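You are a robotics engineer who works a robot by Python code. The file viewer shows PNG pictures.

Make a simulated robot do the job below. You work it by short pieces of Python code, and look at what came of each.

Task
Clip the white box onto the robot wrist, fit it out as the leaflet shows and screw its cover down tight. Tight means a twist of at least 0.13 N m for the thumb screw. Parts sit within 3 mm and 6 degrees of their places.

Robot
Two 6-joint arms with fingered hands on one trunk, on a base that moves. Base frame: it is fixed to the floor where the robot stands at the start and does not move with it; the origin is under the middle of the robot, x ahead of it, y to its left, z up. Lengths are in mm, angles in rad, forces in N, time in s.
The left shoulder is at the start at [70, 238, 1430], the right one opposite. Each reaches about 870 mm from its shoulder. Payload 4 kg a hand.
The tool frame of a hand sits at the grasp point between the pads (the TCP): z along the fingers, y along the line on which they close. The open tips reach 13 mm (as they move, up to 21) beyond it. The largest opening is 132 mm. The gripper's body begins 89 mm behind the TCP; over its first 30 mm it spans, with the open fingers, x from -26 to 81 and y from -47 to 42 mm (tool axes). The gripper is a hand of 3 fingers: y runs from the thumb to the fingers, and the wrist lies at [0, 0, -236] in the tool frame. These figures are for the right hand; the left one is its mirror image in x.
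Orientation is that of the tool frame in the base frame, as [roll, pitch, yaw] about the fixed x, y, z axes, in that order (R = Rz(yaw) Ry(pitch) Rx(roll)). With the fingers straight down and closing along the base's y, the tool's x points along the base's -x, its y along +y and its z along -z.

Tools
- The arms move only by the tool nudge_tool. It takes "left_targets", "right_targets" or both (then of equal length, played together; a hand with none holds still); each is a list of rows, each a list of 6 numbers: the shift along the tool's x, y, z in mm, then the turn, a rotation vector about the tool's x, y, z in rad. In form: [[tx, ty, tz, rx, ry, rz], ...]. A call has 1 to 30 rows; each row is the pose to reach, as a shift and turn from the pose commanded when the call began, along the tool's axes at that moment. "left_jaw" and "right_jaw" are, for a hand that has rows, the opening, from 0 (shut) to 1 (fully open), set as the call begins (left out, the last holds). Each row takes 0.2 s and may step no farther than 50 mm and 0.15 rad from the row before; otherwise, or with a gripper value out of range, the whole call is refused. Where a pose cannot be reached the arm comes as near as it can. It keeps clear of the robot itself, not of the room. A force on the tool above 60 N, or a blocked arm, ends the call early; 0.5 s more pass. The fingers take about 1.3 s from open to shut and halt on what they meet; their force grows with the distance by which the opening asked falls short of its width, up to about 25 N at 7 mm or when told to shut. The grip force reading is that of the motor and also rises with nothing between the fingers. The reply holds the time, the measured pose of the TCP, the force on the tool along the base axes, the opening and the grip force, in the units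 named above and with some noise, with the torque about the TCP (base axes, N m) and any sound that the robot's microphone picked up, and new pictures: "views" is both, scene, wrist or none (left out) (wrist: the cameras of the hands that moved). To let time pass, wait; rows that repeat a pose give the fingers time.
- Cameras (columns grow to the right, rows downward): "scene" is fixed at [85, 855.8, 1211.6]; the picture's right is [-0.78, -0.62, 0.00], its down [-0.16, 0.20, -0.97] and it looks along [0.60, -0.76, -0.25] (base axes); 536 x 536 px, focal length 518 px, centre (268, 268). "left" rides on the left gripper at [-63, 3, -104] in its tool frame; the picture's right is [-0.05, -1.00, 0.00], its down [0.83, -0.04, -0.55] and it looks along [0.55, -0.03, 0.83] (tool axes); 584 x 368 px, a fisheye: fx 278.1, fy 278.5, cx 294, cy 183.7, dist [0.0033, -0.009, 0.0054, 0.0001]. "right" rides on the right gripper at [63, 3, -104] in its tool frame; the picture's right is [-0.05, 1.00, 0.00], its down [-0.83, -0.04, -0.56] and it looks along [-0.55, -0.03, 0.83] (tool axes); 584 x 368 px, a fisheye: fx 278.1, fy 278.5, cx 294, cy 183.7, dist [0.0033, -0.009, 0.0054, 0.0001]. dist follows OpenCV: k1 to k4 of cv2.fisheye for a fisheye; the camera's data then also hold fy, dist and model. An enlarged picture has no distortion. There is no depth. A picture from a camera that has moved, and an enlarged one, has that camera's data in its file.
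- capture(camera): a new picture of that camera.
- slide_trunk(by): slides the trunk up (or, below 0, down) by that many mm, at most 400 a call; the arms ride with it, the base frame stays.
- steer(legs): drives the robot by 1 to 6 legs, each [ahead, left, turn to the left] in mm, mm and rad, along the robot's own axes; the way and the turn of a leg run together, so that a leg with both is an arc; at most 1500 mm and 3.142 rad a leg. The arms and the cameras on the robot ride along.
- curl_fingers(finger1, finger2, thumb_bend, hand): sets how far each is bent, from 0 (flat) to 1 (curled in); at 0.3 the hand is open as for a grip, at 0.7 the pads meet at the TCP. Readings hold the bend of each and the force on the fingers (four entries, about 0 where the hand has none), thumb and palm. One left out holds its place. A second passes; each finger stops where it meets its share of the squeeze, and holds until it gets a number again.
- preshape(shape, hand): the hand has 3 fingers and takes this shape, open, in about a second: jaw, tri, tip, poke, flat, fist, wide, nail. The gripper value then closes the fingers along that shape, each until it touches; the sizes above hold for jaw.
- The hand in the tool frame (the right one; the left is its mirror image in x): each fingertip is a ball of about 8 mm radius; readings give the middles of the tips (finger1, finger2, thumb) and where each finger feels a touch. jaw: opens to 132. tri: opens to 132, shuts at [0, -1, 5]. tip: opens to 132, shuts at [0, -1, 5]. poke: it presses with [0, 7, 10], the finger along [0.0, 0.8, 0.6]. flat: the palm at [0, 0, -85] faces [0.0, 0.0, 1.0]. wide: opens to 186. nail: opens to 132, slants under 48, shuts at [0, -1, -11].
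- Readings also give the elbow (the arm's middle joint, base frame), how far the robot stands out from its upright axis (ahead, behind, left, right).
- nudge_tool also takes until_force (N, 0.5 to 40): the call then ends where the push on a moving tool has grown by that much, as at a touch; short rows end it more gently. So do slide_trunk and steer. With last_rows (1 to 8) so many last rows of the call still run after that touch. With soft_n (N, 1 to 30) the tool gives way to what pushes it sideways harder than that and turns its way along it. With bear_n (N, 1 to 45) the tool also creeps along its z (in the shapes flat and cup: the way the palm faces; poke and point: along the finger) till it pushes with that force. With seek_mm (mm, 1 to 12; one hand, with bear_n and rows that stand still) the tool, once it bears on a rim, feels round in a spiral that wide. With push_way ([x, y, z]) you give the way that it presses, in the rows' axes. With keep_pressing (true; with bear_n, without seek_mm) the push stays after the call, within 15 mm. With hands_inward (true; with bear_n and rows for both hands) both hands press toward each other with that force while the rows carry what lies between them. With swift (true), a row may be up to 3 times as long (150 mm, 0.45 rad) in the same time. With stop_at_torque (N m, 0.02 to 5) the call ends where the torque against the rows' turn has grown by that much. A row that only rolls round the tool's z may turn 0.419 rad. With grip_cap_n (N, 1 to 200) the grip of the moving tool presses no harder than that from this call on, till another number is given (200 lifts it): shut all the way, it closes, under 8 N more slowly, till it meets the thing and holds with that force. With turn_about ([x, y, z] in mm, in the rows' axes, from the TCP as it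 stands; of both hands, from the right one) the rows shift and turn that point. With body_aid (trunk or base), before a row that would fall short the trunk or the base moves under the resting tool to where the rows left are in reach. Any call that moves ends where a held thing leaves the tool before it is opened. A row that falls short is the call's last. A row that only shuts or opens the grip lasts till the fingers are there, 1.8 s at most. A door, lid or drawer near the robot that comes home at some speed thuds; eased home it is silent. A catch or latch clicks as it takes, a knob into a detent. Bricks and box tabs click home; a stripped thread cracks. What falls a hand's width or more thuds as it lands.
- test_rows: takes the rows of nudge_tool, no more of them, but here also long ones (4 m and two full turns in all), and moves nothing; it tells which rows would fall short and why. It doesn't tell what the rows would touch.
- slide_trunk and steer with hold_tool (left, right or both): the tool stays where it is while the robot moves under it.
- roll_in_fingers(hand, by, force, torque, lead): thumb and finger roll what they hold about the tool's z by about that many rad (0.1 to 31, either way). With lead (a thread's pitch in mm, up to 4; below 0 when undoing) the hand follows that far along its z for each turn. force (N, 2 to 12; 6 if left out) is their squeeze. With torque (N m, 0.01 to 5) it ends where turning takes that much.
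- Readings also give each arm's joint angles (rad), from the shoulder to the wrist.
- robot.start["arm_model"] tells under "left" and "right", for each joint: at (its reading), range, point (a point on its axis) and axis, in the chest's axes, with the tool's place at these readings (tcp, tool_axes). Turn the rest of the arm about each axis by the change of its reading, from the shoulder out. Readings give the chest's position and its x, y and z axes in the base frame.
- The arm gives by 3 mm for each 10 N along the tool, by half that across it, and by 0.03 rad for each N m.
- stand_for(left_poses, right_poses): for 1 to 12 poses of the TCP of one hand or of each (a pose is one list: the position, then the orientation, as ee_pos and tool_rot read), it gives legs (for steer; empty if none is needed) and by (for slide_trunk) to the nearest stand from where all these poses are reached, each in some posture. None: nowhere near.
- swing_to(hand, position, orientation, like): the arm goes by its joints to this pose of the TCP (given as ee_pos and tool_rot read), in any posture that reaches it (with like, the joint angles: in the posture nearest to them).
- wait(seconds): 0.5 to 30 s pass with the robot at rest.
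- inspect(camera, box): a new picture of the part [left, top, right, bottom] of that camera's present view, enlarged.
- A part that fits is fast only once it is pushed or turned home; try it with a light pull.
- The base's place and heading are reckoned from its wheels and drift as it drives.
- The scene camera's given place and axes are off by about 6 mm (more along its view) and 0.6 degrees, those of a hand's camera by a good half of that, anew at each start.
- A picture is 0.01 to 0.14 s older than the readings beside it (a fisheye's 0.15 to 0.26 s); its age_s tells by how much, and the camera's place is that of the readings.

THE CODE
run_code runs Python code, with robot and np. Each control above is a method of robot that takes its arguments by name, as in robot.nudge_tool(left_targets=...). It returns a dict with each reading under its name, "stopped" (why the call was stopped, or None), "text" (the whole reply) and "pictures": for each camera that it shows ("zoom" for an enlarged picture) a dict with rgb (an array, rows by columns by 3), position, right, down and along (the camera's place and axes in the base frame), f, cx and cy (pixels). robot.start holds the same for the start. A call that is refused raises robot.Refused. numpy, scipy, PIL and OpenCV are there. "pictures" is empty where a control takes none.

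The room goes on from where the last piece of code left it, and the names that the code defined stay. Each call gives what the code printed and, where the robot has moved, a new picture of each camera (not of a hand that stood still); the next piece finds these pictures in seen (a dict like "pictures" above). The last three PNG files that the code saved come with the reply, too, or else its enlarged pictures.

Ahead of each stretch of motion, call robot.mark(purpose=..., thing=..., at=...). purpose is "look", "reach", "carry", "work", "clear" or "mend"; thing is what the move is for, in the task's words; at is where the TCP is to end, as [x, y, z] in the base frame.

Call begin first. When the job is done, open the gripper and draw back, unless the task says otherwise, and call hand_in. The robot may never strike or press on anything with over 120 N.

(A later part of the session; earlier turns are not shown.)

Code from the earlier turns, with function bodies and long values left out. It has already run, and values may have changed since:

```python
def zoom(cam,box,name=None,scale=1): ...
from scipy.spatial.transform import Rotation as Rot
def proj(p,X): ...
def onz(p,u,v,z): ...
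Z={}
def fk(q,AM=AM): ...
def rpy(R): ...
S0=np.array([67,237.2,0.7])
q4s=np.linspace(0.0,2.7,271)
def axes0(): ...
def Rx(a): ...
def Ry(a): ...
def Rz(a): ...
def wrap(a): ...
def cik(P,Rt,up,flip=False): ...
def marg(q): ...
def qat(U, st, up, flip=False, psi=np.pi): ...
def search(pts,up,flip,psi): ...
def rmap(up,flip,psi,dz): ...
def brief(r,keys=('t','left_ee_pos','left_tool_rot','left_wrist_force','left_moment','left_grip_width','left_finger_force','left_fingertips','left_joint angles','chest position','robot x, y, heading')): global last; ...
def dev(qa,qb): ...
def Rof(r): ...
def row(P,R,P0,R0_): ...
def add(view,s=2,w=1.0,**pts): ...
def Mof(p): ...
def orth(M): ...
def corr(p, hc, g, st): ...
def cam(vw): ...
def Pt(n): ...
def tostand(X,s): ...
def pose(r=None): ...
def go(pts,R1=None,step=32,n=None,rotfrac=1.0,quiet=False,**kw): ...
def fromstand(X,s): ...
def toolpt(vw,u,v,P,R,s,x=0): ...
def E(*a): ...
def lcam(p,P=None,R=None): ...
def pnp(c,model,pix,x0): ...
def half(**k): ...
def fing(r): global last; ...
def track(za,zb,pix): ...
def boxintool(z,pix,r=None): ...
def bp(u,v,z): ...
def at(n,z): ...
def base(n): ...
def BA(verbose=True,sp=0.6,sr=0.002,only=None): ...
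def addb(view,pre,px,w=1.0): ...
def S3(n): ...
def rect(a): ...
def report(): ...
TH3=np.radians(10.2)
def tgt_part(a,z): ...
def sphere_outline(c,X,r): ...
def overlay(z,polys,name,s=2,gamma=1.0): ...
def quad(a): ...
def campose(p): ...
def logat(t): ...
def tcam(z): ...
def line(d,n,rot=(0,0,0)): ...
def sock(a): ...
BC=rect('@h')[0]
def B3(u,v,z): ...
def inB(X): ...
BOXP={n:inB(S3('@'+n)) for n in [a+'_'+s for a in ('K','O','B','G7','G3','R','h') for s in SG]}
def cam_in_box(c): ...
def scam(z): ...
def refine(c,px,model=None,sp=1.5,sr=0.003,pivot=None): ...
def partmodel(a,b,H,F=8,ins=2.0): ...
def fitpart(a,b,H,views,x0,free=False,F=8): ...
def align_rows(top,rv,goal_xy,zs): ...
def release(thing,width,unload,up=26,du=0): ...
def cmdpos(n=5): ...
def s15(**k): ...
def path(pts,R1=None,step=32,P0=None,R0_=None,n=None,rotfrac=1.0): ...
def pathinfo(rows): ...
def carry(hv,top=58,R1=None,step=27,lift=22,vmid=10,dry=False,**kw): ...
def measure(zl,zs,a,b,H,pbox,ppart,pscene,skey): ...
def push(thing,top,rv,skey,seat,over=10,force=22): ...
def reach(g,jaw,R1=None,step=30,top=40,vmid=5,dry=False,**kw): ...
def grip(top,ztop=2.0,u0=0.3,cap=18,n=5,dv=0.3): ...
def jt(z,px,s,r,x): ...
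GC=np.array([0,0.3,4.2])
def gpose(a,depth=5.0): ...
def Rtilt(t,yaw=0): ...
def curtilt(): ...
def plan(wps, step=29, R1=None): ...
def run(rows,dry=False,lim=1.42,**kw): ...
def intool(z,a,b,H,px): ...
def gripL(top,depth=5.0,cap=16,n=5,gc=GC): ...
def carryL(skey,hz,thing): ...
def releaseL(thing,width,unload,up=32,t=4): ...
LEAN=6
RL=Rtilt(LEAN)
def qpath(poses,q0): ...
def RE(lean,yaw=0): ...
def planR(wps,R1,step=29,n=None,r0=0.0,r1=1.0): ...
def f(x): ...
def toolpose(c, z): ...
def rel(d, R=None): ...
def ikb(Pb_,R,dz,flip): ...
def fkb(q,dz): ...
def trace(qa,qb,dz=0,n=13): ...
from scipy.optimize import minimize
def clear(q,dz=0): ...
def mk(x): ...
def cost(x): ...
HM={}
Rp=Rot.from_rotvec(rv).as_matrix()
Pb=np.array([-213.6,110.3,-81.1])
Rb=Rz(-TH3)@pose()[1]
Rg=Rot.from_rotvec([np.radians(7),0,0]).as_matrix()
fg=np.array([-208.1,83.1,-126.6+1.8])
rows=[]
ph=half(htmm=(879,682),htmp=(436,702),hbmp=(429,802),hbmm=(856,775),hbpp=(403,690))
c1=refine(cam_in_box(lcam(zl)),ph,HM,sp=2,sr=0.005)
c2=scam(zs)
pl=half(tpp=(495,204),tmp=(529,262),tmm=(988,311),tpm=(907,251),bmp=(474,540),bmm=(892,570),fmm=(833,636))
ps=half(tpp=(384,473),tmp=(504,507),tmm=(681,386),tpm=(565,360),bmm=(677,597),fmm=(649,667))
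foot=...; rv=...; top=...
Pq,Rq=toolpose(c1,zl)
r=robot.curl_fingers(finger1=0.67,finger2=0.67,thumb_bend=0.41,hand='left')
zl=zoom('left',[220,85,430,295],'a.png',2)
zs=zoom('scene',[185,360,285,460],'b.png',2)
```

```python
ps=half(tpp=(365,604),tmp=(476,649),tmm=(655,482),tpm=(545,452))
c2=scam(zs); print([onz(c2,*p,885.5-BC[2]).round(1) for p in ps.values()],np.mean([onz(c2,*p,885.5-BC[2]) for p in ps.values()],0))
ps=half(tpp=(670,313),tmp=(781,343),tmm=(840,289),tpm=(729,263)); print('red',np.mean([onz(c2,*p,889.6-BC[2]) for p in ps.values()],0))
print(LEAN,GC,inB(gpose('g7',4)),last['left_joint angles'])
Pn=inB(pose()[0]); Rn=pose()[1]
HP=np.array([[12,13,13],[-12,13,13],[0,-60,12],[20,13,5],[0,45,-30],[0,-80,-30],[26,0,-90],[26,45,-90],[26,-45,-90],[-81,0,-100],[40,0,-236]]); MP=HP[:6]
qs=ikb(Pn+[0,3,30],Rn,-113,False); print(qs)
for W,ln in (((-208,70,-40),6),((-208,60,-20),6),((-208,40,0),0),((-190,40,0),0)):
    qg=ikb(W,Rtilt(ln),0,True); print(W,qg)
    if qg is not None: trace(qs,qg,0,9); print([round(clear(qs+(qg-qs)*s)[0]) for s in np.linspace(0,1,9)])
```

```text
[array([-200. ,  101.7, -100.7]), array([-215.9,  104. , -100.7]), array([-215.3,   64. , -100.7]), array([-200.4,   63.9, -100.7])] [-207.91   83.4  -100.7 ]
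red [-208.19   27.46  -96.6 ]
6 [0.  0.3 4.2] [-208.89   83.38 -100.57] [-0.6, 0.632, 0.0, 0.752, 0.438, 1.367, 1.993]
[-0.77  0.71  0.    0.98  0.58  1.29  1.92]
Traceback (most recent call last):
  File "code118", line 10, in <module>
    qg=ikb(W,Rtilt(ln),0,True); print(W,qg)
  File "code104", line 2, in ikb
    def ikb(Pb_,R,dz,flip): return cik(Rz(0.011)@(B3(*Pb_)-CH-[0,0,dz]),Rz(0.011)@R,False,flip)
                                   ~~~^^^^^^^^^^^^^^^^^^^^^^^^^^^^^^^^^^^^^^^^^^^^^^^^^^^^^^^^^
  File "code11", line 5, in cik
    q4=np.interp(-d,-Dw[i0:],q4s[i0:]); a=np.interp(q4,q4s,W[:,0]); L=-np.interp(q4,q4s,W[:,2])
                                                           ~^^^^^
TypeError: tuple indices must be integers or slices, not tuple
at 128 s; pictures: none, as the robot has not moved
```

```python
W=np.array([fk([0,0,0,a_,0,0,0])[2][5]-S0 for a_ in q4s])
print(ikb(Pn+[0,3,30],Rn,-113,False))
for Wp,ln in (((-208,70,-40),6),((-208,60,-20),6),((-208,30,0),0),((-190,20,0),0)):
    qg=ikb(Wp,Rtilt(ln),0,True); print(Wp,qg)
    if qg is not None: trace(qs,qg,0,9); print([round(clear(qs+(qg-qs)*s)[0]) for s in np.linspace(0,1,9)])
```

```text
[-0.77  0.71  0.    0.98  0.58  1.29  1.92]
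(-208, 70, -40) None
(-208, 60, -20) None
(-208, 30, 0) None
(-190, 20, 0) None
at 128 s; pictures: none, as the robot has not moved
```

```python
for u_ in (-208,-180,-150):
  for v_ in (83,50,20,-20):
    print(u_,v_,[ (z_,(lambda q:None if q is None else round(q[1],2))(ikb((u_,v_,z_),Rtilt(0),0,True))) for z_ in (-100,-80,-60,-40,-20,0,20)])
for Wp,ln in (((-208,83,-70),0),((-208,40,-50),0),((-208,0,-30),0)):
    qg=ikb(Wp,Rtilt(ln),0,True); print(Wp,qg)
    if qg is not None: trace(qs,qg,0,9); print([round(clear(qs+(qg-qs)*s)[0]) for s in np.linspace(0,1,9)])
```

```text
-208 83 [(-100, np.float64(1.01)), (-80, np.float64(1.11)), (-60, np.float64(1.26)), (-40, None), (-20, None), (0, None), (20, None)]
-208 50 [(-100, np.float64(0.96)), (-80, np.float64(1.07)), (-60, np.float64(1.2)), (-40, np.float64(1.46)), (-20, None), (0, None), (20, None)]
-208 20 [(-100, np.float64(0.91)), (-80, np.float64(1.01)), (-60, np.float64(1.13)), (-40, np.float64(1.32)), (-20, None), (0, None), (20, None)]
-208 -20 [(-100, np.float64(0.82)), (-80, np.float64(0.9)), (-60, np.float64(1.01)), (-40, np.float64(1.14)), (-20, np.float64(1.37)), (0, None), (20, None)]
-180 83 [(-100, np.float64(0.95)), (-80, np.float64(1.04)), (-60, np.float64(1.14)), (-40, np.float64(1.29)), (-20, None), (0, None), (20, None)]
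-180 50 [(-100, np.float64(0.91)), (-80, np.float64(1.0)), (-60, np.float64(1.1)), (-40, np.float64(1.24)), (-20, None), (0, None), (20, None)]
-180 20 [(-100, np.float64(0.86)), (-80, np.float64(0.94)), (-60, np.float64(1.04)), (-40, np.float64(1.16)), (-20, np.float64(1.36)), (0, None), (20, None)]
-180 -20 [(-100, np.float64(0.77)), (-80, np.float64(0.85)), (-60, np.float64(0.93)), (-40, np.float64(1.03)), (-20, np.float64(1.17)), (0, np.float64(1.4)), (20, None)]
-150 83 [(-100, np.float64(0.89)), (-80, np.float64(0.96)), (-60, np.float64(1.05)), (-40, np.float64(1.15)), (-20, np.float64(1.28)), (0, None), (20, None)]
-150 50 [(-100, np.float64(0.85)), (-80, np.float64(0.92)), (-60, np.float64(1.0)), (-40, np.float64(1.1)), (-20, np.float64(1.23)), (0, np.float64(1.47)), (20, None)]
-150 20 [(-100, np.float64(0.81)), (-80, np.float64(0.87)), (-60, np.float64(0.95)), (-40, np.float64(1.04)), (-20, np.float64(1.16)), (0, np.float64(1.32)), (20, None)]
-150 -20 [(-100, np.float64(0.73)), (-80, np.float64(0.79)), (-60, np.float64(0.86)), (-40, np.float64(0.94)), (-20, np.float64(1.03)), (0, np.float64(1.15)), (20, np.float64(1.33))]
(-208, 83, -70) [-0.73  1.18  0.    1.55  1.19 -0.84  0.17]
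0.0 [-209.  111.   38.] low 19.0 umax -193.0 z-axis [ 0.99 -0.13  0.06] wrist [-443.  141.   23.]
0.12 [-171.  133.   13.] low -4.0 umax -157.0 z-axis [ 0.99 -0.04 -0.1 ] wrist [-406.  144.   38.]
0.25 [-144.  148.  -12.] low -39.0 umax -128.0 z-axis [ 0.96  0.02 -0.28] wrist [-371.  143.   53.]
0.38 [-128.  155.  -37.] low -73.0 umax -109.0 z-axis [ 0.89  0.06 -0.45] wrist [-338.  140.   71.]
0.5 [-123.  153.  -58.] low -100.0 umax -102.0 z-axis [ 0.78  0.08 -0.62] wrist [-307.  134.   89.]
0.62 [-129.  143.  -75.] low -116.0 umax -107.0 z-axis [ 0.63  0.08 -0.77] wrist [-278.  125.  108.]
0.75 [-146.  126.  -84.] low -120.0 umax -124.0 z-axis [ 0.45  0.05 -0.89] wrist [-252.  113.  127.]
0.88 [-173.  105.  -83.] low -108.0 umax -138.0 z-axis [ 0.23  0.02 -0.97] wrist [-228.  100.  147.]
1.0 [-208.   84.  -69.] low -82.0 umax -163.0 z-axis [-0. -0. -1.] wrist [-208.   84.  167.]
[75, 80, 53, 19, -8, -24, -28, -16, 10]
(-208, 40, -50) [-0.81  1.27  0.    1.73  1.12 -0.82  0.4 ]
0.0 [-209.  111.   38.] low 19.0 umax -193.0 z-axis [ 0.99 -0.13  0.06] wrist [-443.  141.   23.]
0.12 [-168.  126.   18.] low -0.0 umax -153.0 z-axis [ 0.99 -0.07 -0.1 ] wrist [-402.  143.   41.]
0.25 [-137.  133.   -3.] low -26.0 umax -120.0 z-axis [ 0.96 -0.03 -0.27] wrist [-364.  140.   61.]
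0.38 [-117.  131.  -24.] low -56.0 umax -98.0 z-axis [ 0.9  -0.01 -0.44] wrist [-329.  133.   81.]
0.5 [-110.  120.  -43.] low -80.0 umax -89.0 z-axis [ 0.79 -0.01 -0.61] wrist [-297.  121.  102.]
0.62 [-116.  103.  -57.] low -96.0 umax -94.0 z-axis [ 0.64 -0.01 -0.77] wrist [-268.  106.  124.]
0.75 [-136.   81.  -65.] low -99.0 umax -114.0 z-axis [ 0.46 -0.02 -0.89] wrist [-244.   87.  145.]
0.88 [-167.   60.  -63.] low -88.0 umax -132.0 z-axis [ 0.24 -0.02 -0.97] wrist [-223.   65.  166.]
1.0 [-208.   41.  -49.] low -62.0 umax -163.0 z-axis [-0. -0. -1.] wrist [-208.   41.  187.]
[75, 85, 63, 36, 12, -4, -7, 4, 30]
(-208, 0, -30) [-0.85  1.35  0.    1.88  1.06 -0.83  0.6 ]
0.0 [-209.  111.   38.] low 19.0 umax -193.0 z-axis [ 0.99 -0.13  0.06] wrist [-443.  141.   23.]
0.12 [-163.  120.   22.] low 3.0 umax -148.0 z-axis [ 0.99 -0.09 -0.1 ] wrist [-398.  142.   44.]
0.25 [-128.  119.    4.] low -16.0 umax -111.0 z-axis [ 0.96 -0.08 -0.26] wrist [-356.  137.   67.]
0.38 [-106.  108.  -13.] low -42.0 umax -86.0 z-axis [ 0.9  -0.07 -0.44] wrist [-317.  125.   90.]
0.5 [-97.  89. -29.] low -63.0 umax -76.0 z-axis [ 0.79 -0.08 -0.61] wrist [-284.  108.  114.]
0.62 [-104.   65.  -42.] low -77.0 umax -82.0 z-axis [ 0.64 -0.09 -0.76] wrist [-256.   86.  138.]
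0.75 [-126.   39.  -48.] low -80.0 umax -104.0 z-axis [ 0.45 -0.09 -0.89] wrist [-234.   60.  162.]
0.88 [-162.   17.  -44.] low -69.0 umax -127.0 z-axis [ 0.24 -0.06 -0.97] wrist [-218.   31.  185.]
1.0 [-208.    1.  -29.] low -42.0 umax -163.0 z-axis [-0. -0. -1.] wrist [-208.    1.  207.]
[75, 87, 49, 20, 8, 14, 12, 23, 50]
at 128 s; pictures: none, as the robot has not moved
```

```python
HP=np.array([[12,13,13],[-12,13,13],[0,-60,12],[0,45,-30],[0,-80,-30],[26,0,-90],[-81,0,-100]]); MP=HP[:5]
qg=ikb((-208,83,-68),Rtilt(2),0,True); print(qg)
def cost(x):
    qa=mk(x[:6]); qc=mk(x[6:]); c=np.linalg.norm(qa-qs)+np.linalg.norm(qc-qa)+np.linalg.norm(qg-qc)
    s1=[clear(qs+(qa-qs)*s) for s in np.linspace(.0,1,4)]; s2=[clear(qa+(qc-qa)*s) for s in np.linspace(0,1,5)]; s3=[clear(qc+(qg-qc)*s) for s in np.linspace(0,1,5)]
    Pp=np.array([p for _,p in s1+s2+s3]); Lp=np.linalg.norm(np.diff(Pp,axis=0),axis=1).sum()
    pen=sum(max(0,45-a)**2 for a,_ in s1+s2)+sum(max(0,b-a)**2 for (a,_),b in zip(s3,(45,35,25,15,0)))
    return c+Lp/200+pen*0.004+100*max(0,0.3-qa[5])**2+100*max(0,0.3+qc[5])**2+100*max(0,qa[1]-1.3)**2+100*max(0,qc[1]-1.3)**2+100*max(0,-1.05-qa[0])**2+100*max(0,-1.05-qc[0])**2
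res=[]
for x0 in ([-1.0,1.1,1.6,.8,.4,1.3,-1.0,1.25,1.85,1.0,-.35,.8],[-.9,1.0,1.6,.6,.4,1.5,-.9,1.2,1.95,.8,-.35,1.1]):
    s=minimize(cost,x0,method='BFGS',options=dict(maxiter=40,eps=1e-4)); print(s.fun,s.x); res.append(s)
s=min(res,key=lambda s:s.fun); qA=mk(s.x[:6]); qC=mk(s.x[6:]); trace(qs,qA,n=4); print(); trace(qA,qC,n=5); print(); trace(qC,qg,n=5)
```

```text
[-0.79  1.22  0.    1.58  1.2  -0.75  0.21]
7.127532863879025 [-0.89  0.98  1.85  0.82  0.43  1.04 -0.68  1.3   2.11  1.08 -0.3   0.48]
5.10304065918896 [-1.03  0.97  1.68  1.09  0.45  1.42 -0.84  1.31  1.76  1.36 -0.41  0.96]
0.0 [-209.  111.   38.] low 27.0 umax -193.0 z-axis [ 0.99 -0.13  0.06] wrist [-443.  141.   23.]
0.33 [-170.  105.   31.] low 19.0 umax -155.0 z-axis [ 0.99 -0.07 -0.08] wrist [-405.  122.   51.]
0.67 [-150.   69.   13.] low -1.0 umax -133.0 z-axis [ 0.96 -0.09 -0.28] wrist [-376.   89.   79.]
1.0 [-158.   -0.   -8.] low -25.0 umax -138.0 z-axis [ 0.85 -0.19 -0.5 ] wrist [-358.   45.  109.]

0.0 [-158.   -0.   -8.] low -25.0 umax -138.0 z-axis [ 0.85 -0.19 -0.5 ] wrist [-358.   45.  109.]
0.25 [-142.   -8.  -23.] low -40.0 umax -121.0 z-axis [ 0.74 -0.23 -0.63] wrist [-317.   46.  125.]
0.5 [-134.  -15.  -32.] low -48.0 umax -112.0 z-axis [ 0.62 -0.25 -0.75] wrist [-279.   45.  145.]
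0.75 [-133.  -20.  -33.] low -49.0 umax -111.0 z-axis [ 0.47 -0.26 -0.85] wrist [-243.   41.  167.]
1.0 [-138.  -23.  -26.] low -42.0 umax -113.0 z-axis [ 0.3  -0.25 -0.92] wrist [-209.   36.  191.]

0.0 [-138.  -23.  -26.] low -42.0 umax -113.0 z-axis [ 0.3  -0.25 -0.92] wrist [-209.   36.  191.]
0.25 [-152.    4.  -39.] low -58.0 umax -121.0 z-axis [ 0.24 -0.19 -0.95] wrist [-210.   48.  186.]
0.5 [-169.   31.  -50.] low -70.0 umax -133.0 z-axis [ 0.18 -0.12 -0.98] wrist [-211.   60.  180.]
0.75 [-188.   58.  -60.] low -78.0 umax -147.0 z-axis [ 0.11 -0.06 -0.99] wrist [-213.   72.  175.]
1.0 [-208.   84.  -67.] low -81.0 umax -164.0 z-axis [ 0.03 -0.   -1.  ] wrist [-216.   84.  169.]
at 128 s; pictures: none, as the robot has not moved
```

```python
PA,RA,_=fkb(qA,0); PC,RC,_=fkb(qC,0)
robot.mark(purpose='mend',thing='long green block',at=[float(a) for a in B3(*PC)])
r=robot.slide_trunk(by=113); fing(r); print(r['left_joint angles'],r['chest position'],inB(pose()[0]))
rows=planR([(-178,95,14),(-157,55,8),tuple(PA)],Rz(TH3)@RA,n=9)
P0=cmdpos(); R0_=pose()[1]
for r_ in rows:
    P=inB(P0+R0_@np.array(r_[:3])); R=Rz(-TH3)@R0_@Rot.from_rotvec(r_[3:]).as_matrix(); X=P+MP@R.T
    print(P.round(0),X[:,2].min().round(0),X[:,0].max().round(0),ikb(P,Rz(TH3)@R,0,False),np.linalg.norm(r_[3:]).round(2))
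print(robot.test_rows(left_targets=rows)['text'][:300])
```

```text
t 129.9 pos [471.1, 460.9, 991.2] F [0.5, -0.1, -0.4] M [0.01, 0.04, 0.03] w 57.6 ff [0.1, 0.1, 0.0, 0.0, 0.0, 0.0] 
   tips [[-11.6, 12.8, 4.6], [12.7, 12.7, 5.6], [-0.1, -58.3, 4.2]] touch None 
[-0.628, 0.642, 0.0, 0.792, 0.459, 1.351, 1.979] [232.4, -126.6, 1478.5] [-207.26  108.17    5.  ]
[-199.  106.    9.] -3.0 -185.0 [-0.69  0.68  0.    0.91  0.49  1.24  1.96] 0.06
[-187.  101.   13.] 0.0 -171.0 [-0.77  0.74  0.    1.05  0.54  1.12  1.92] 0.13
[-175.   92.   14.] 0.0 -159.0 [-0.83  0.79  0.    1.16  0.6   1.    1.88] 0.19
[-163.   76.   12.] -2.0 -146.0 [-0.87  0.83  0.    1.28  0.66  0.89  1.82] 0.26
[-157.   57.    8.] -6.0 -139.0 [-0.91  0.86  0.    1.38  0.72  0.78  1.75] 0.32
[-157.   39.    4.] -11.0 -139.0 [-0.95  0.88  0.    1.48  0.8   0.69  1.68] 0.39
[-157.   23.   -0.] -16.0 -138.0 [-0.98  0.91  0.    1.55  0.87  0.6   1.6 ] 0.45
[-157.   10.   -5.] -21.0 -138.0 [-1.01  0.94  0.    1.62  0.97  0.52  1.52] 0.52
[-158.   -0.   -8.] -25.0 -138.0 [-1.03  0.98  0.    1.68  1.08  0.46  1.43] 0.58
every row is in reach
left fingertips at the last pose, as now bent (base frame): [[550.0, 376.0, 986.0], [538.0, 376.0, 965.0], [541.0, 304.0, 976.0]]
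at 130 s; pictures: scene, right, left
```

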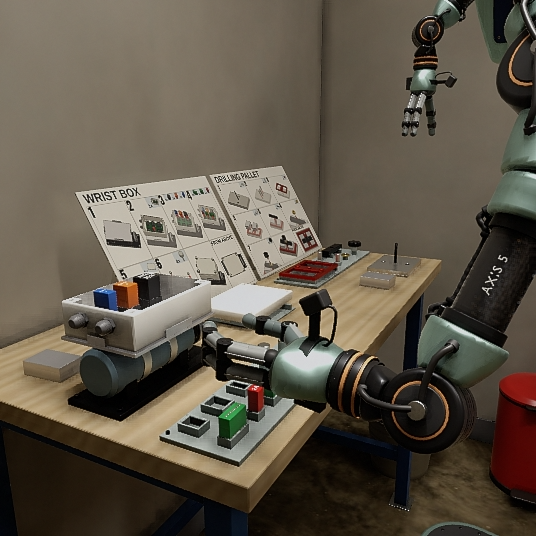

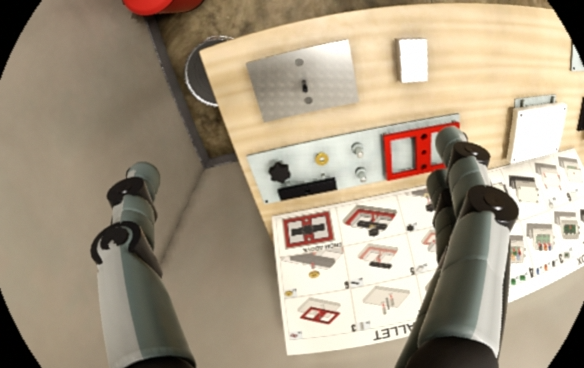

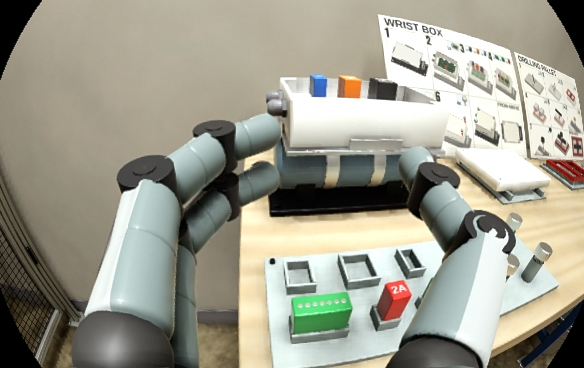

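```python
rows=planR([(-178,95,14),(-157,55,8),tuple(PA)],Rz(TH3)@RA,n=7)
r=robot.nudge_tool(left_targets=rows,left_jaw=30/132); fing(r); print(r['left_shape'],r['left_joint angles'],r['chest position'],inB(pose()[0]))
if r['stopped'] is None:
    try:
        r=robot.swing_to(hand='left',position=[float(a) for a in B3(*PC)],orientation=[float(a) for a in rpy(Rz(TH3)@RC)],like=[float(a) for a in qC]); fing(r); print(r['left_joint angles'],r['chest position'],inB(pose()[0]))
    except robot.Refused as e: print('refused',e)
zs=zoom('scene',[200,365,290,455],'a.png',2)
```

```text
t 131.8 pos [539.2, 362.6, 977.8] F [0.4, 1.1, -0.2] M [-0.02, -0.02, 0.05] w 30.4 ff [0.1, 0.0, 0.1, 0.1, 0.1, 0.1] 
   tips [[-12.1, 21.5, 4.4], [12.1, 21.9, 4.7], [-0.3, -24.1, 4.5]] touch None 
tip [-1.061, 1.014, 0.0, 1.7, 1.162, 0.478, 1.374] [232.1, -126.4, 1478.5] [-157.65   -0.64   -8.4 ]
t 133.5 pos [562.4, 344.4, 959.5] F [0.1, -1.0, 1.2] M [-0.01, 0.0, -0.04] w 29.6 ff [0.0, 0.0, 0.0, 0.1, 0.0, 0.0] 
   tips [[-12.1, 21.5, 4.4], [12.1, 21.9, 4.7], [-0.3, -24.1, 4.5]] touch None 
[-0.89, 1.37, 0.0, 1.772, 1.375, -0.36, 0.997] [234.6, -126.5, 1482.1] [-138.04  -22.66  -26.7 ]
at 133 s; pictures: scene, left, a.png
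```

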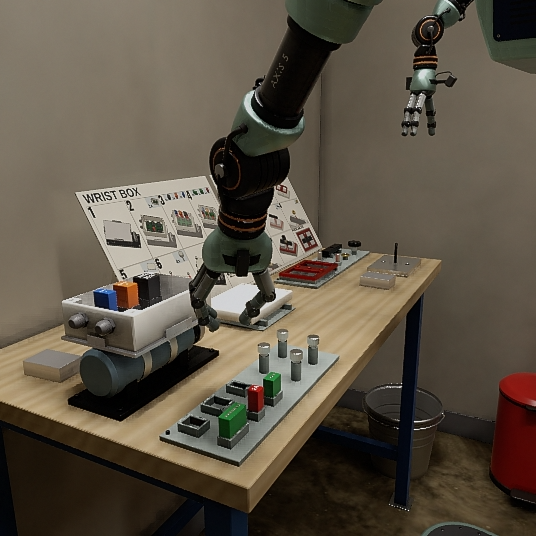

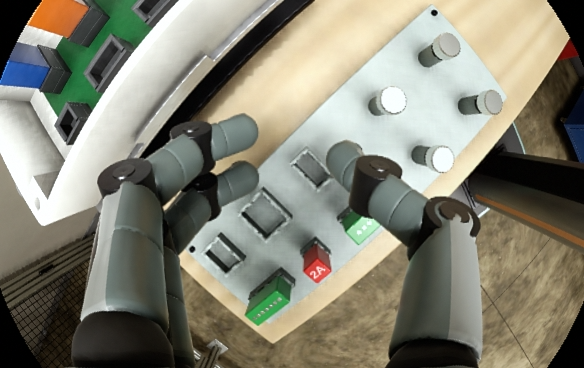

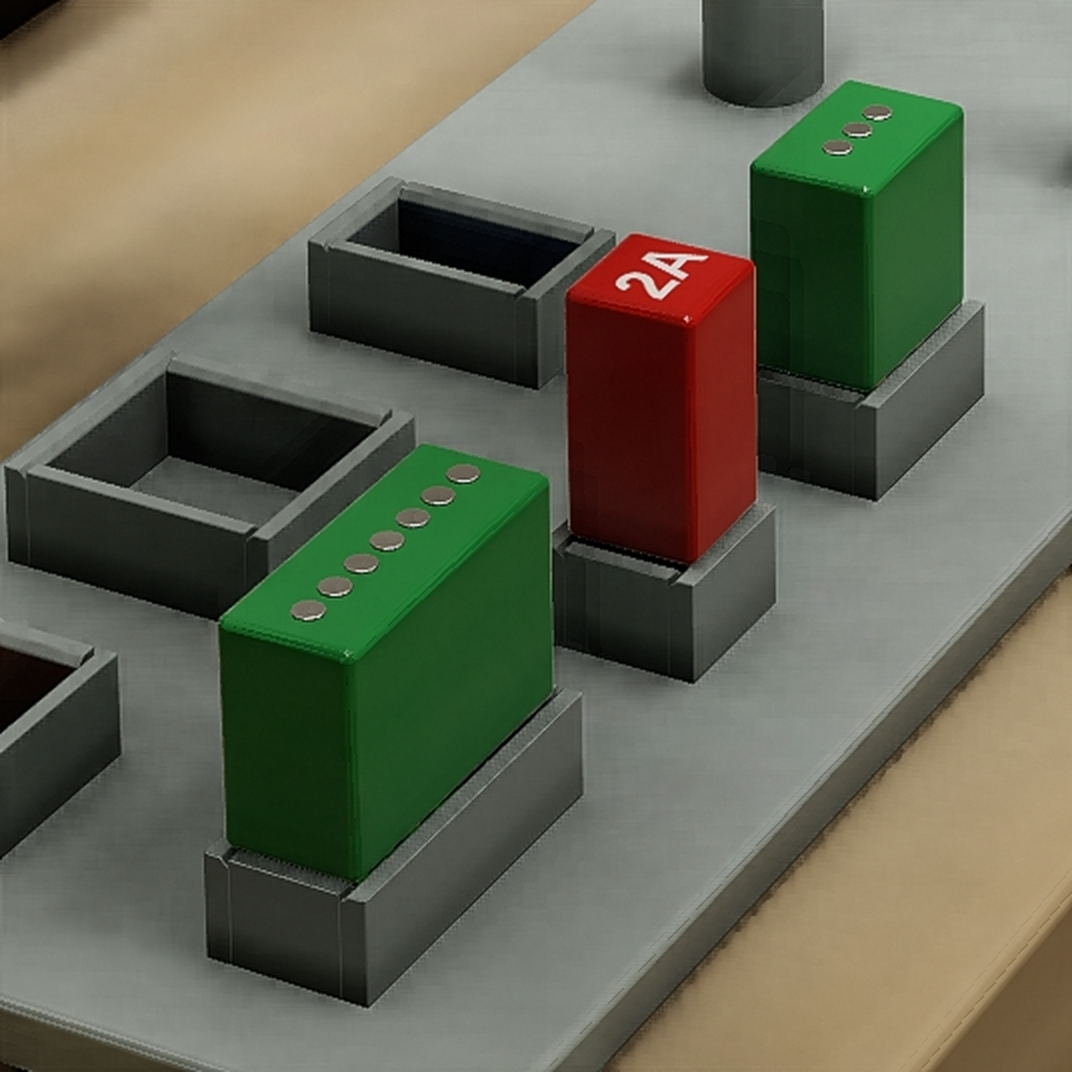

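```python
g=gpose('g7',4.0); gb=inB(g); robot.mark(purpose='reach',thing='long green terminal block',at=[float(a) for a in g])
rows=planR([(-165,28,-50),(-198,73,-68),(gb[0]-0.5,gb[1],gb[2]+19),tuple(gb)],RL,n=11,r0=0,r1=0.8)
print(np.diff([np.linalg.norm(r_[3:]) for r_ in rows]))
r=run(rows,left_jaw=27/132)
if r: print(r['left_joint angles'],r['chest position']); zl=zoom('left',[215,70,375,230],'a.png',2)
```

```text
[0.09 0.09 0.09 0.09 0.09 0.09 0.09 0.07 0.   0.  ]
[[-141. -146. -152. -160. -169. -180. -190. -200. -209. -209. -209.]
 [ -15.   -5.    7.   20.   35.   50.   65.   76.   83.   84.   84.]
 [ -30.  -35.  -41.  -47.  -53.  -58.  -63.  -70.  -80.  -91. -101.]] 
q2 [1.3  1.28 1.27 1.26 1.25 1.26 1.26 1.23 1.18 1.11 1.05]
t 136.3 pos [474.2, 437.0, 884.1] F [0.5, 0.6, 0.5] M [0.0, -0.01, 0.02] w 28.0 ff [0.1, 0.0, 0.1, 0.1, 0.0, 0.0] 
   tips [[-11.5, 21.2, 3.9], [12.5, 20.1, 5.3], [0.5, -22.9, 4.5]] touch None 
[3.033, 0.001, 1.747]
[-0.723, 1.066, 0.0, 1.511, 1.094, -0.714, 0.131] [233.9, -126.0, 1482.8]
at 136 s; pictures: scene, left, a.png
```

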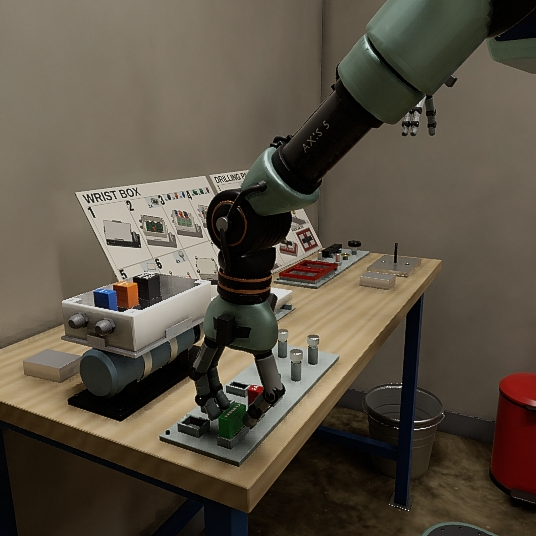

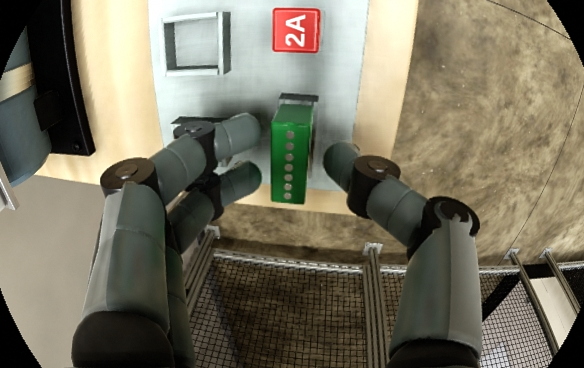

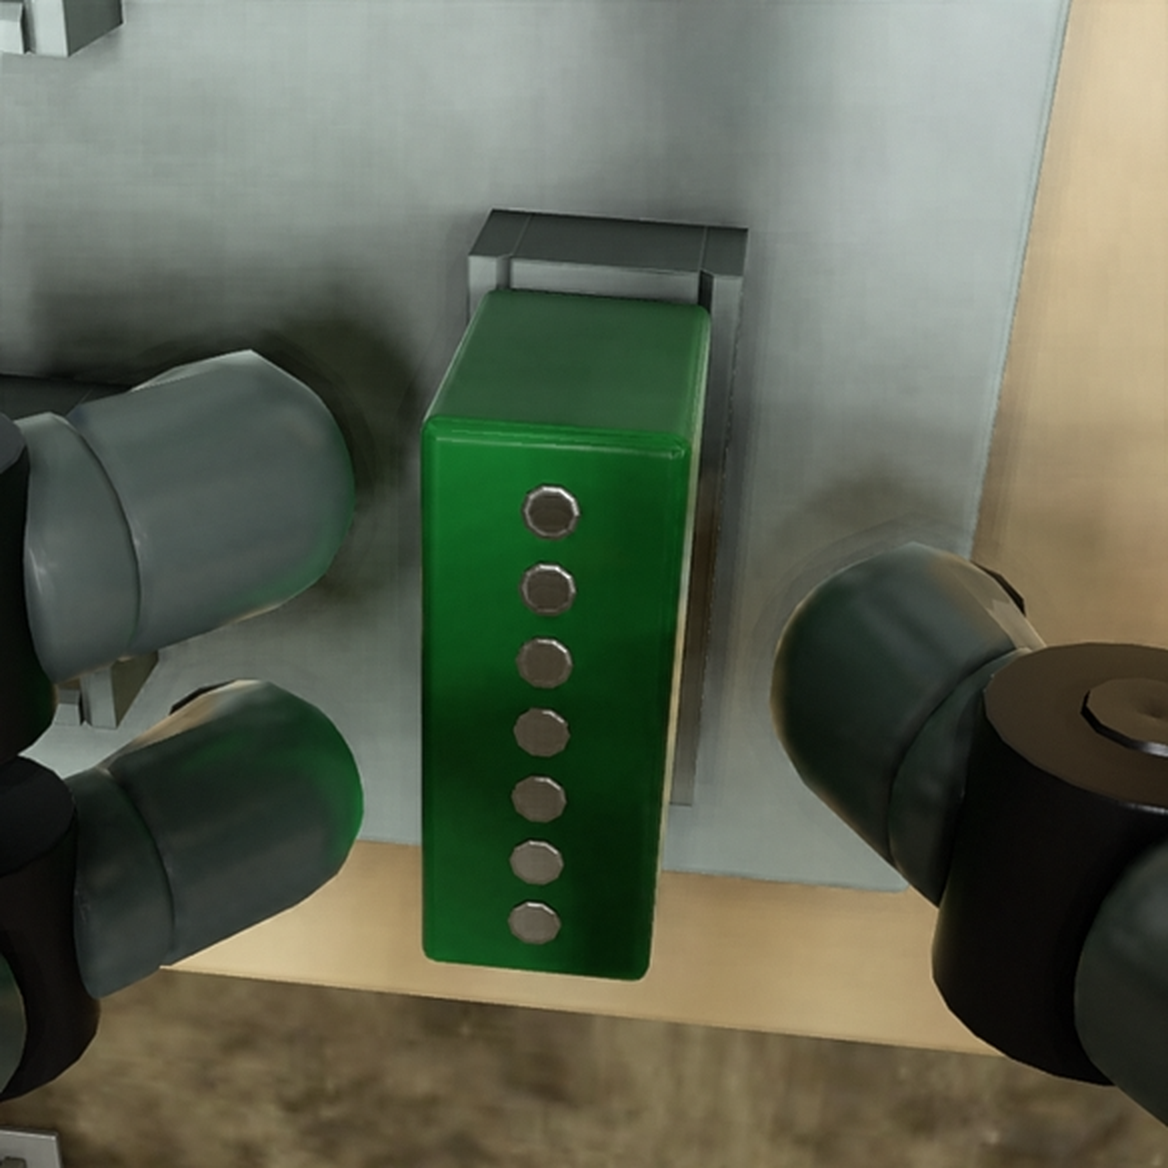

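```python
top,rv=intool(zl,16,40,25.5,half(tpm=(422,419),tmm=(698,436),tmp=(646,983),tpp=(421,961),bpm=(487,290),bmm=(712,304)))
Rb=Rz(-TH3)@pose()[1]; print('shift would be',(Rb.T@(top-[0,0,4.0])-GC).round(1))
if np.linalg.norm(Rb.T@(top-[0,0,4.0])-GC)<4:
    r=gripL(top,4.0,17); zl=zoom('left',[215,70,375,230],'a.png',1.5)
```

```text
top [1.39 0.15 1.01] rot deg [-0.04 -0.18 -0.02] H,F,inset [24.2  8.   2. ] foot [  1.5    0.12 -33.19] rms 0.9
shift would be [ 0.2  0.8 -1.1]
shift [ 0.2  0.8 -1.1]
t 137.7 pos [474.4, 436.1, 886.6] F [-0.02, 0.33, 0.54] M [0.02, -0.01, 0.05] w 12.5 ff [7.2, 7.2, 0.1, 0.1, 14.4, 0.0] 
   tips [[-12.2, 13.1, 4.9], [12.3, 12.0, 4.9], [-0.3, -15.5, 3.4]] touch [[-11.6, 6.7, 4.9], [10.7, 6.6, 4.7], [0.3, -8.8, 3.9]]
at 138 s; pictures: scene, left, a.png
```

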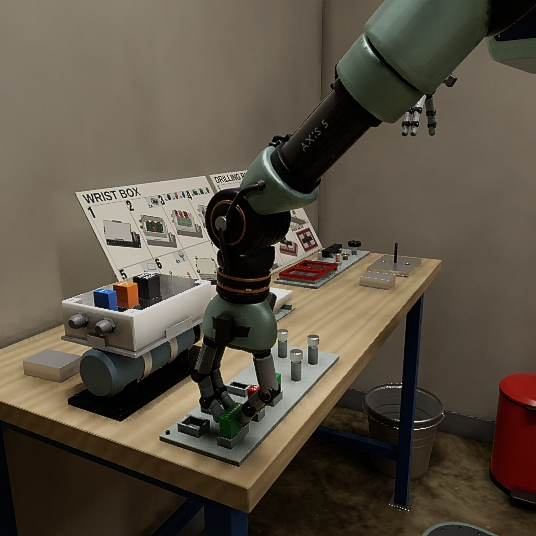

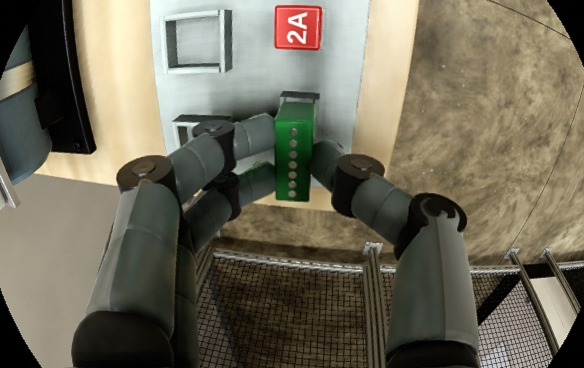

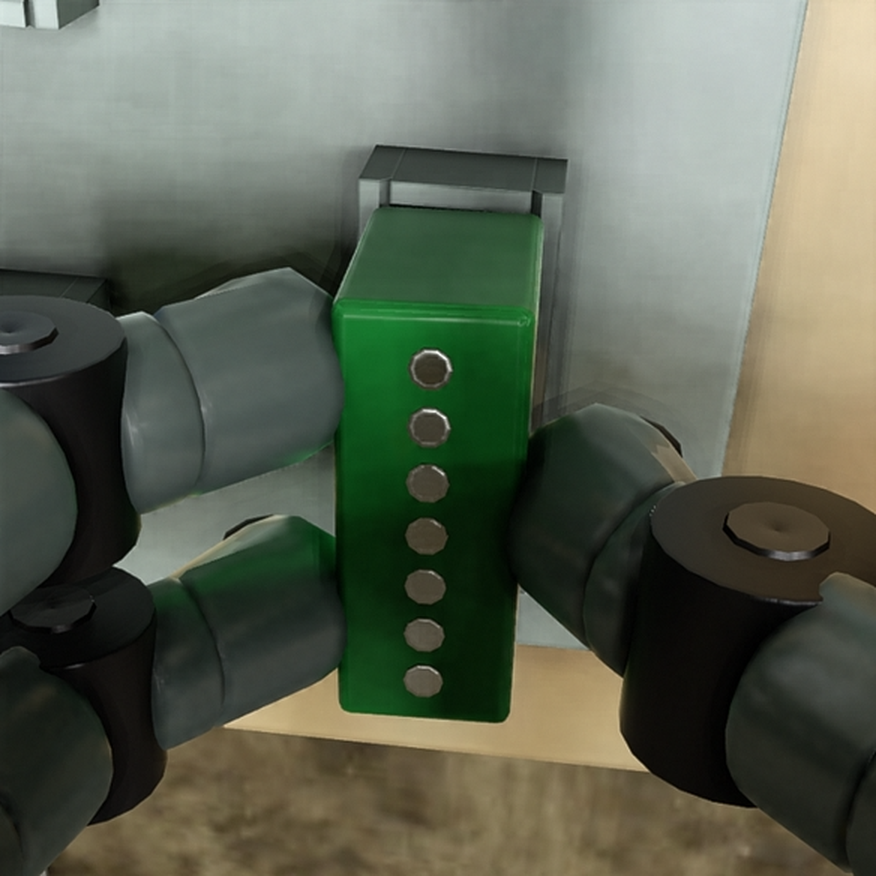

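```python
def carryL(skey,hz,thing,L=6,du=0.3):
    a=inB(cmdpos()); k=inB(sock(skey)); u1,v1=k[0]+du,k[1]
    robot.mark(purpose='carry',thing=thing,at=[float(x) for x in B3(u1,v1,hz-17)])
    vm=lambda f,m:min(a[1]+(v1-a[1])*f,m)
    return plan([(a[0],a[1],a[2]+19,L),(a[0]+18,vm(.1,72),a[2]+50,L*.4),(-152,vm(.3,42),-14,0),(-108,vm(.6,18),38,0),(-68,vm(.85,42),52,L*.4),(u1-6,v1-1,44,L*.9),(u1,v1,hz+14,L),(u1,v1,hz,L)],step=27)
r=run(carryL('G7',15,'long green terminal block'))
if r:
    Z['l40']=zoom('left',[205,50,385,230],'a.png',2)
    Z['s40']=zoom('scene',[135,255,210,330],'b.png',1.5)
```

```text
[[-208. -206. -196. -184. -168. -152. -136. -121. -104.  -85.  -66.  -46.  -33.  -28.  -28.]
 [  84.   82.   76.   67.   55.   42.   30.   18.    5.  -11.  -25.  -39.  -44.  -43.  -43.]
 [ -87.  -73.  -58.  -43.  -29.  -13.    7.   27.   40.   49.   52.   49.   43.   28.   15.]] 
q2 [1.13 1.22 1.27 1.31 1.3  1.28 1.3  1.31 1.22 1.11 1.   0.9  0.84 0.79 0.76]
t 141.1 pos [674.5, 343.4, 1002.7] F [0.4, 0.6, -1.2] M [0.02, 0.01, -0.01] w 12.6 ff [7.3, 7.8, 0.2, 0.0, 15.2, 0.0] 
   tips [[-12.2, 13.1, 4.9], [12.3, 12.0, 4.9], [-0.7, -14.4, 2.8]] touch [[-12.1, 8.3, 3.5], [11.2, 6.7, 4.7], [0.6, -9.1, 4.3]] 
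[3.037, 0.002, 1.748]
at 141 s; pictures: scene, left, a.png, b.png
```

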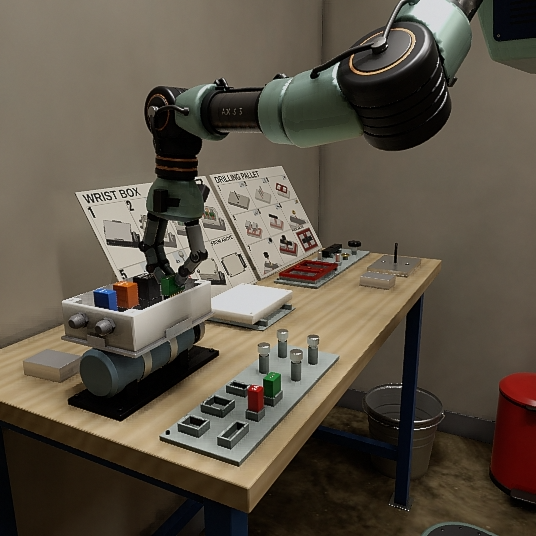

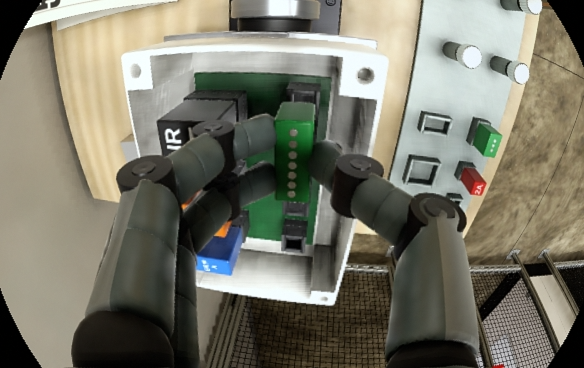

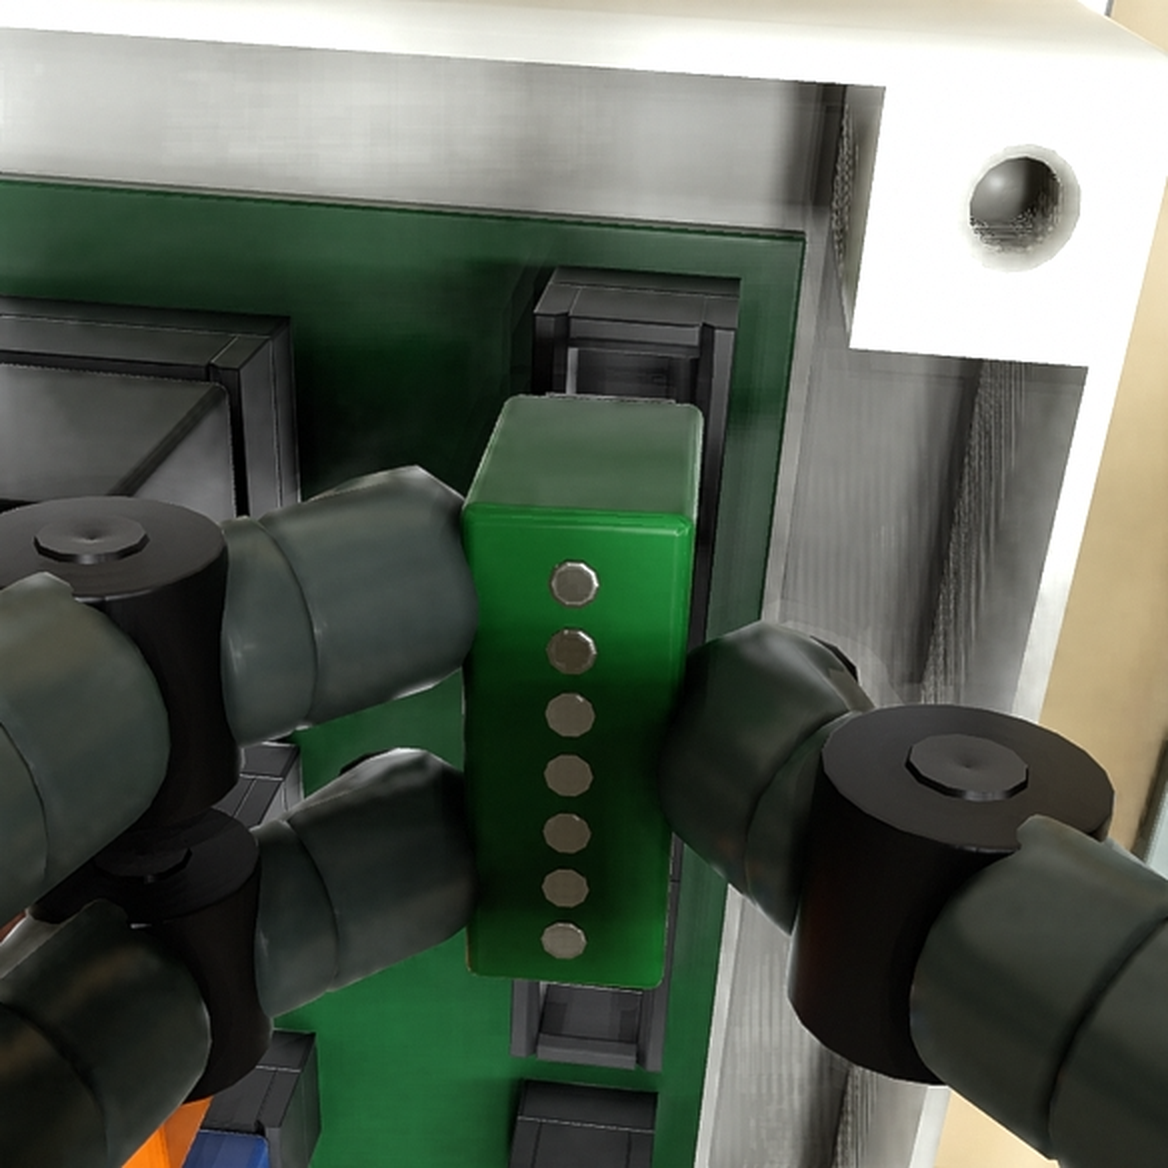

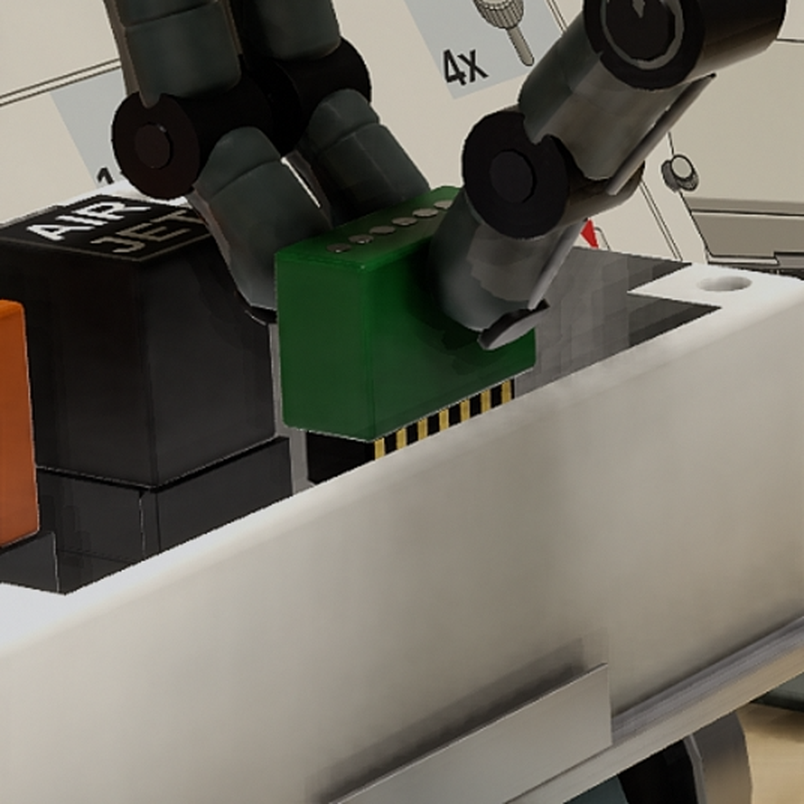

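```python
top,rv,foot=measure(Z['l40'],Z['s40'],16,40,25.5,
 half(G7_pm=(534,313),G7_mm=(738,330),K_mm=(272,335),G3_pp=(510,1056),G3_mp=(661,1071),h_mm=(1023,208)),
 half(tpm=(463,503),tmm=(695,516),tmp=(662,990),tpp=(467,972),bpm=(507,393),bmm=(704,404)),
 s15(tpp=(274,253),tpm=(447,185),tmp=(366,266),bpp=(284,427),bmp=(372,441),bmm=(536,370),fpp=(307,481)),'G7')
```

```text
cam shift [-0.21  0.61  1.62] [-2.47 -3.4   2.15] rms 7.87
  top [-27.64 -41.93  15.36] rot deg [ 0.42 -1.    1.34] H,F,inset [25.83  8.41  2.47] foot [-27.02 -41.65 -20.87] rms 0.77
socket [-27.92 -42.8  -26.42] tcp [-27.89 -43.49  16.5 ]
at 141 s; pictures: none, as the robot has not moved
```

```python
c1=cam_in_box(lcam(Z['l40']))
for n in ('G7_pm','G7_mm','K_mm','G3_pp','G3_mp','h_mm','R_pm','R_mm','O_mp'): print(n,BOXP[n].round(1),(proj(c1,BOXP[n])*2).round(0))
```

```text
G7_pm [-19.  -63.8 -26.4] [533. 321.]
G7_mm [-36.8 -63.8 -26.4] [735. 336.]
K_mm [  8.  -56.8 -26.2] [237. 377.]
G3_pp [-19.1  21.7 -26.4] [ 509. 1064.]
G3_mp [-36.7  21.7 -26.4] [ 659. 1079.]
h_mm [-55.2 -80.    0. ] [1024.  217.]
R_pm [-19.   41.4 -26.3] [ 505. 1185.]
R_mm [-36.7  41.4 -26.3] [ 646. 1201.]
O_mp [  9.7  17.1 -26.1] [ 267. 1010.]
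at 141 s; pictures: none, as the robot has not moved
```

```python
top,rv,foot=measure(Z['l40'],Z['s40'],16,40,25.5,
 half(G7_pm=(534,313),G7_mm=(738,330),K_mm=(238,368),G3_pp=(510,1056),G3_mp=(661,1071),h_mm=(1023,208)),
 half(tpm=(463,503),tmm=(695,516),tmp=(662,990),tpp=(467,972),bpm=(507,393),bmm=(704,404)),
 s15(tpp=(274,253),tpm=(447,185),tmp=(366,266),bpp=(284,427),bmp=(372,441),bmm=(536,370),fpp=(307,481)),'G7')
if np.abs(foot[:2]-inB(sock('G7'))[:2]).max()<3:
    r=push('long green terminal block',top,rv*0.7,'G7',-0.8)
    Z['l41']=zoom('left',[205,50,385,230],'a.png',1.5)
    Z['s41']=zoom('scene',[135,255,210,330],'b.png',1.5)
```

```text
cam shift [-0.1   0.24  0.61] [ 1.7  -0.83  0.07] rms 0.66
  top [-27.69 -42.1   15.06] rot deg [ 0.52 -0.93  1.15] H,F,inset [25.54  8.45  2.4 ] foot [-27.11 -41.76 -20.92] rms 0.59
socket [-27.92 -42.8  -26.42] tcp [-27.89 -43.49  16.5 ]
t 143.4 pos [674.9, 344.3, 985.1] F [-4.2, 3.9, 19.2] M [0.01, -0.02, -0.02] w 13.9 ff [11.1, 9.9, 0.1, 0.0, 21.0, 0.1] 
   tips [[-12.2, 13.1, 4.9], [12.3, 12.0, 4.9], [-0.7, -14.4, 2.8]] touch [[-12.3, 6.9, 3.4], [11.4, 7.5, 4.1], [-0.1, -9.3, 4.5]] 
['heard: snap'] [-27.33 -42.68  -1.1 ] cmd [-28.33 -43.3  -10.57]
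at 143 s; pictures: scene, left, a.png, b.png
```

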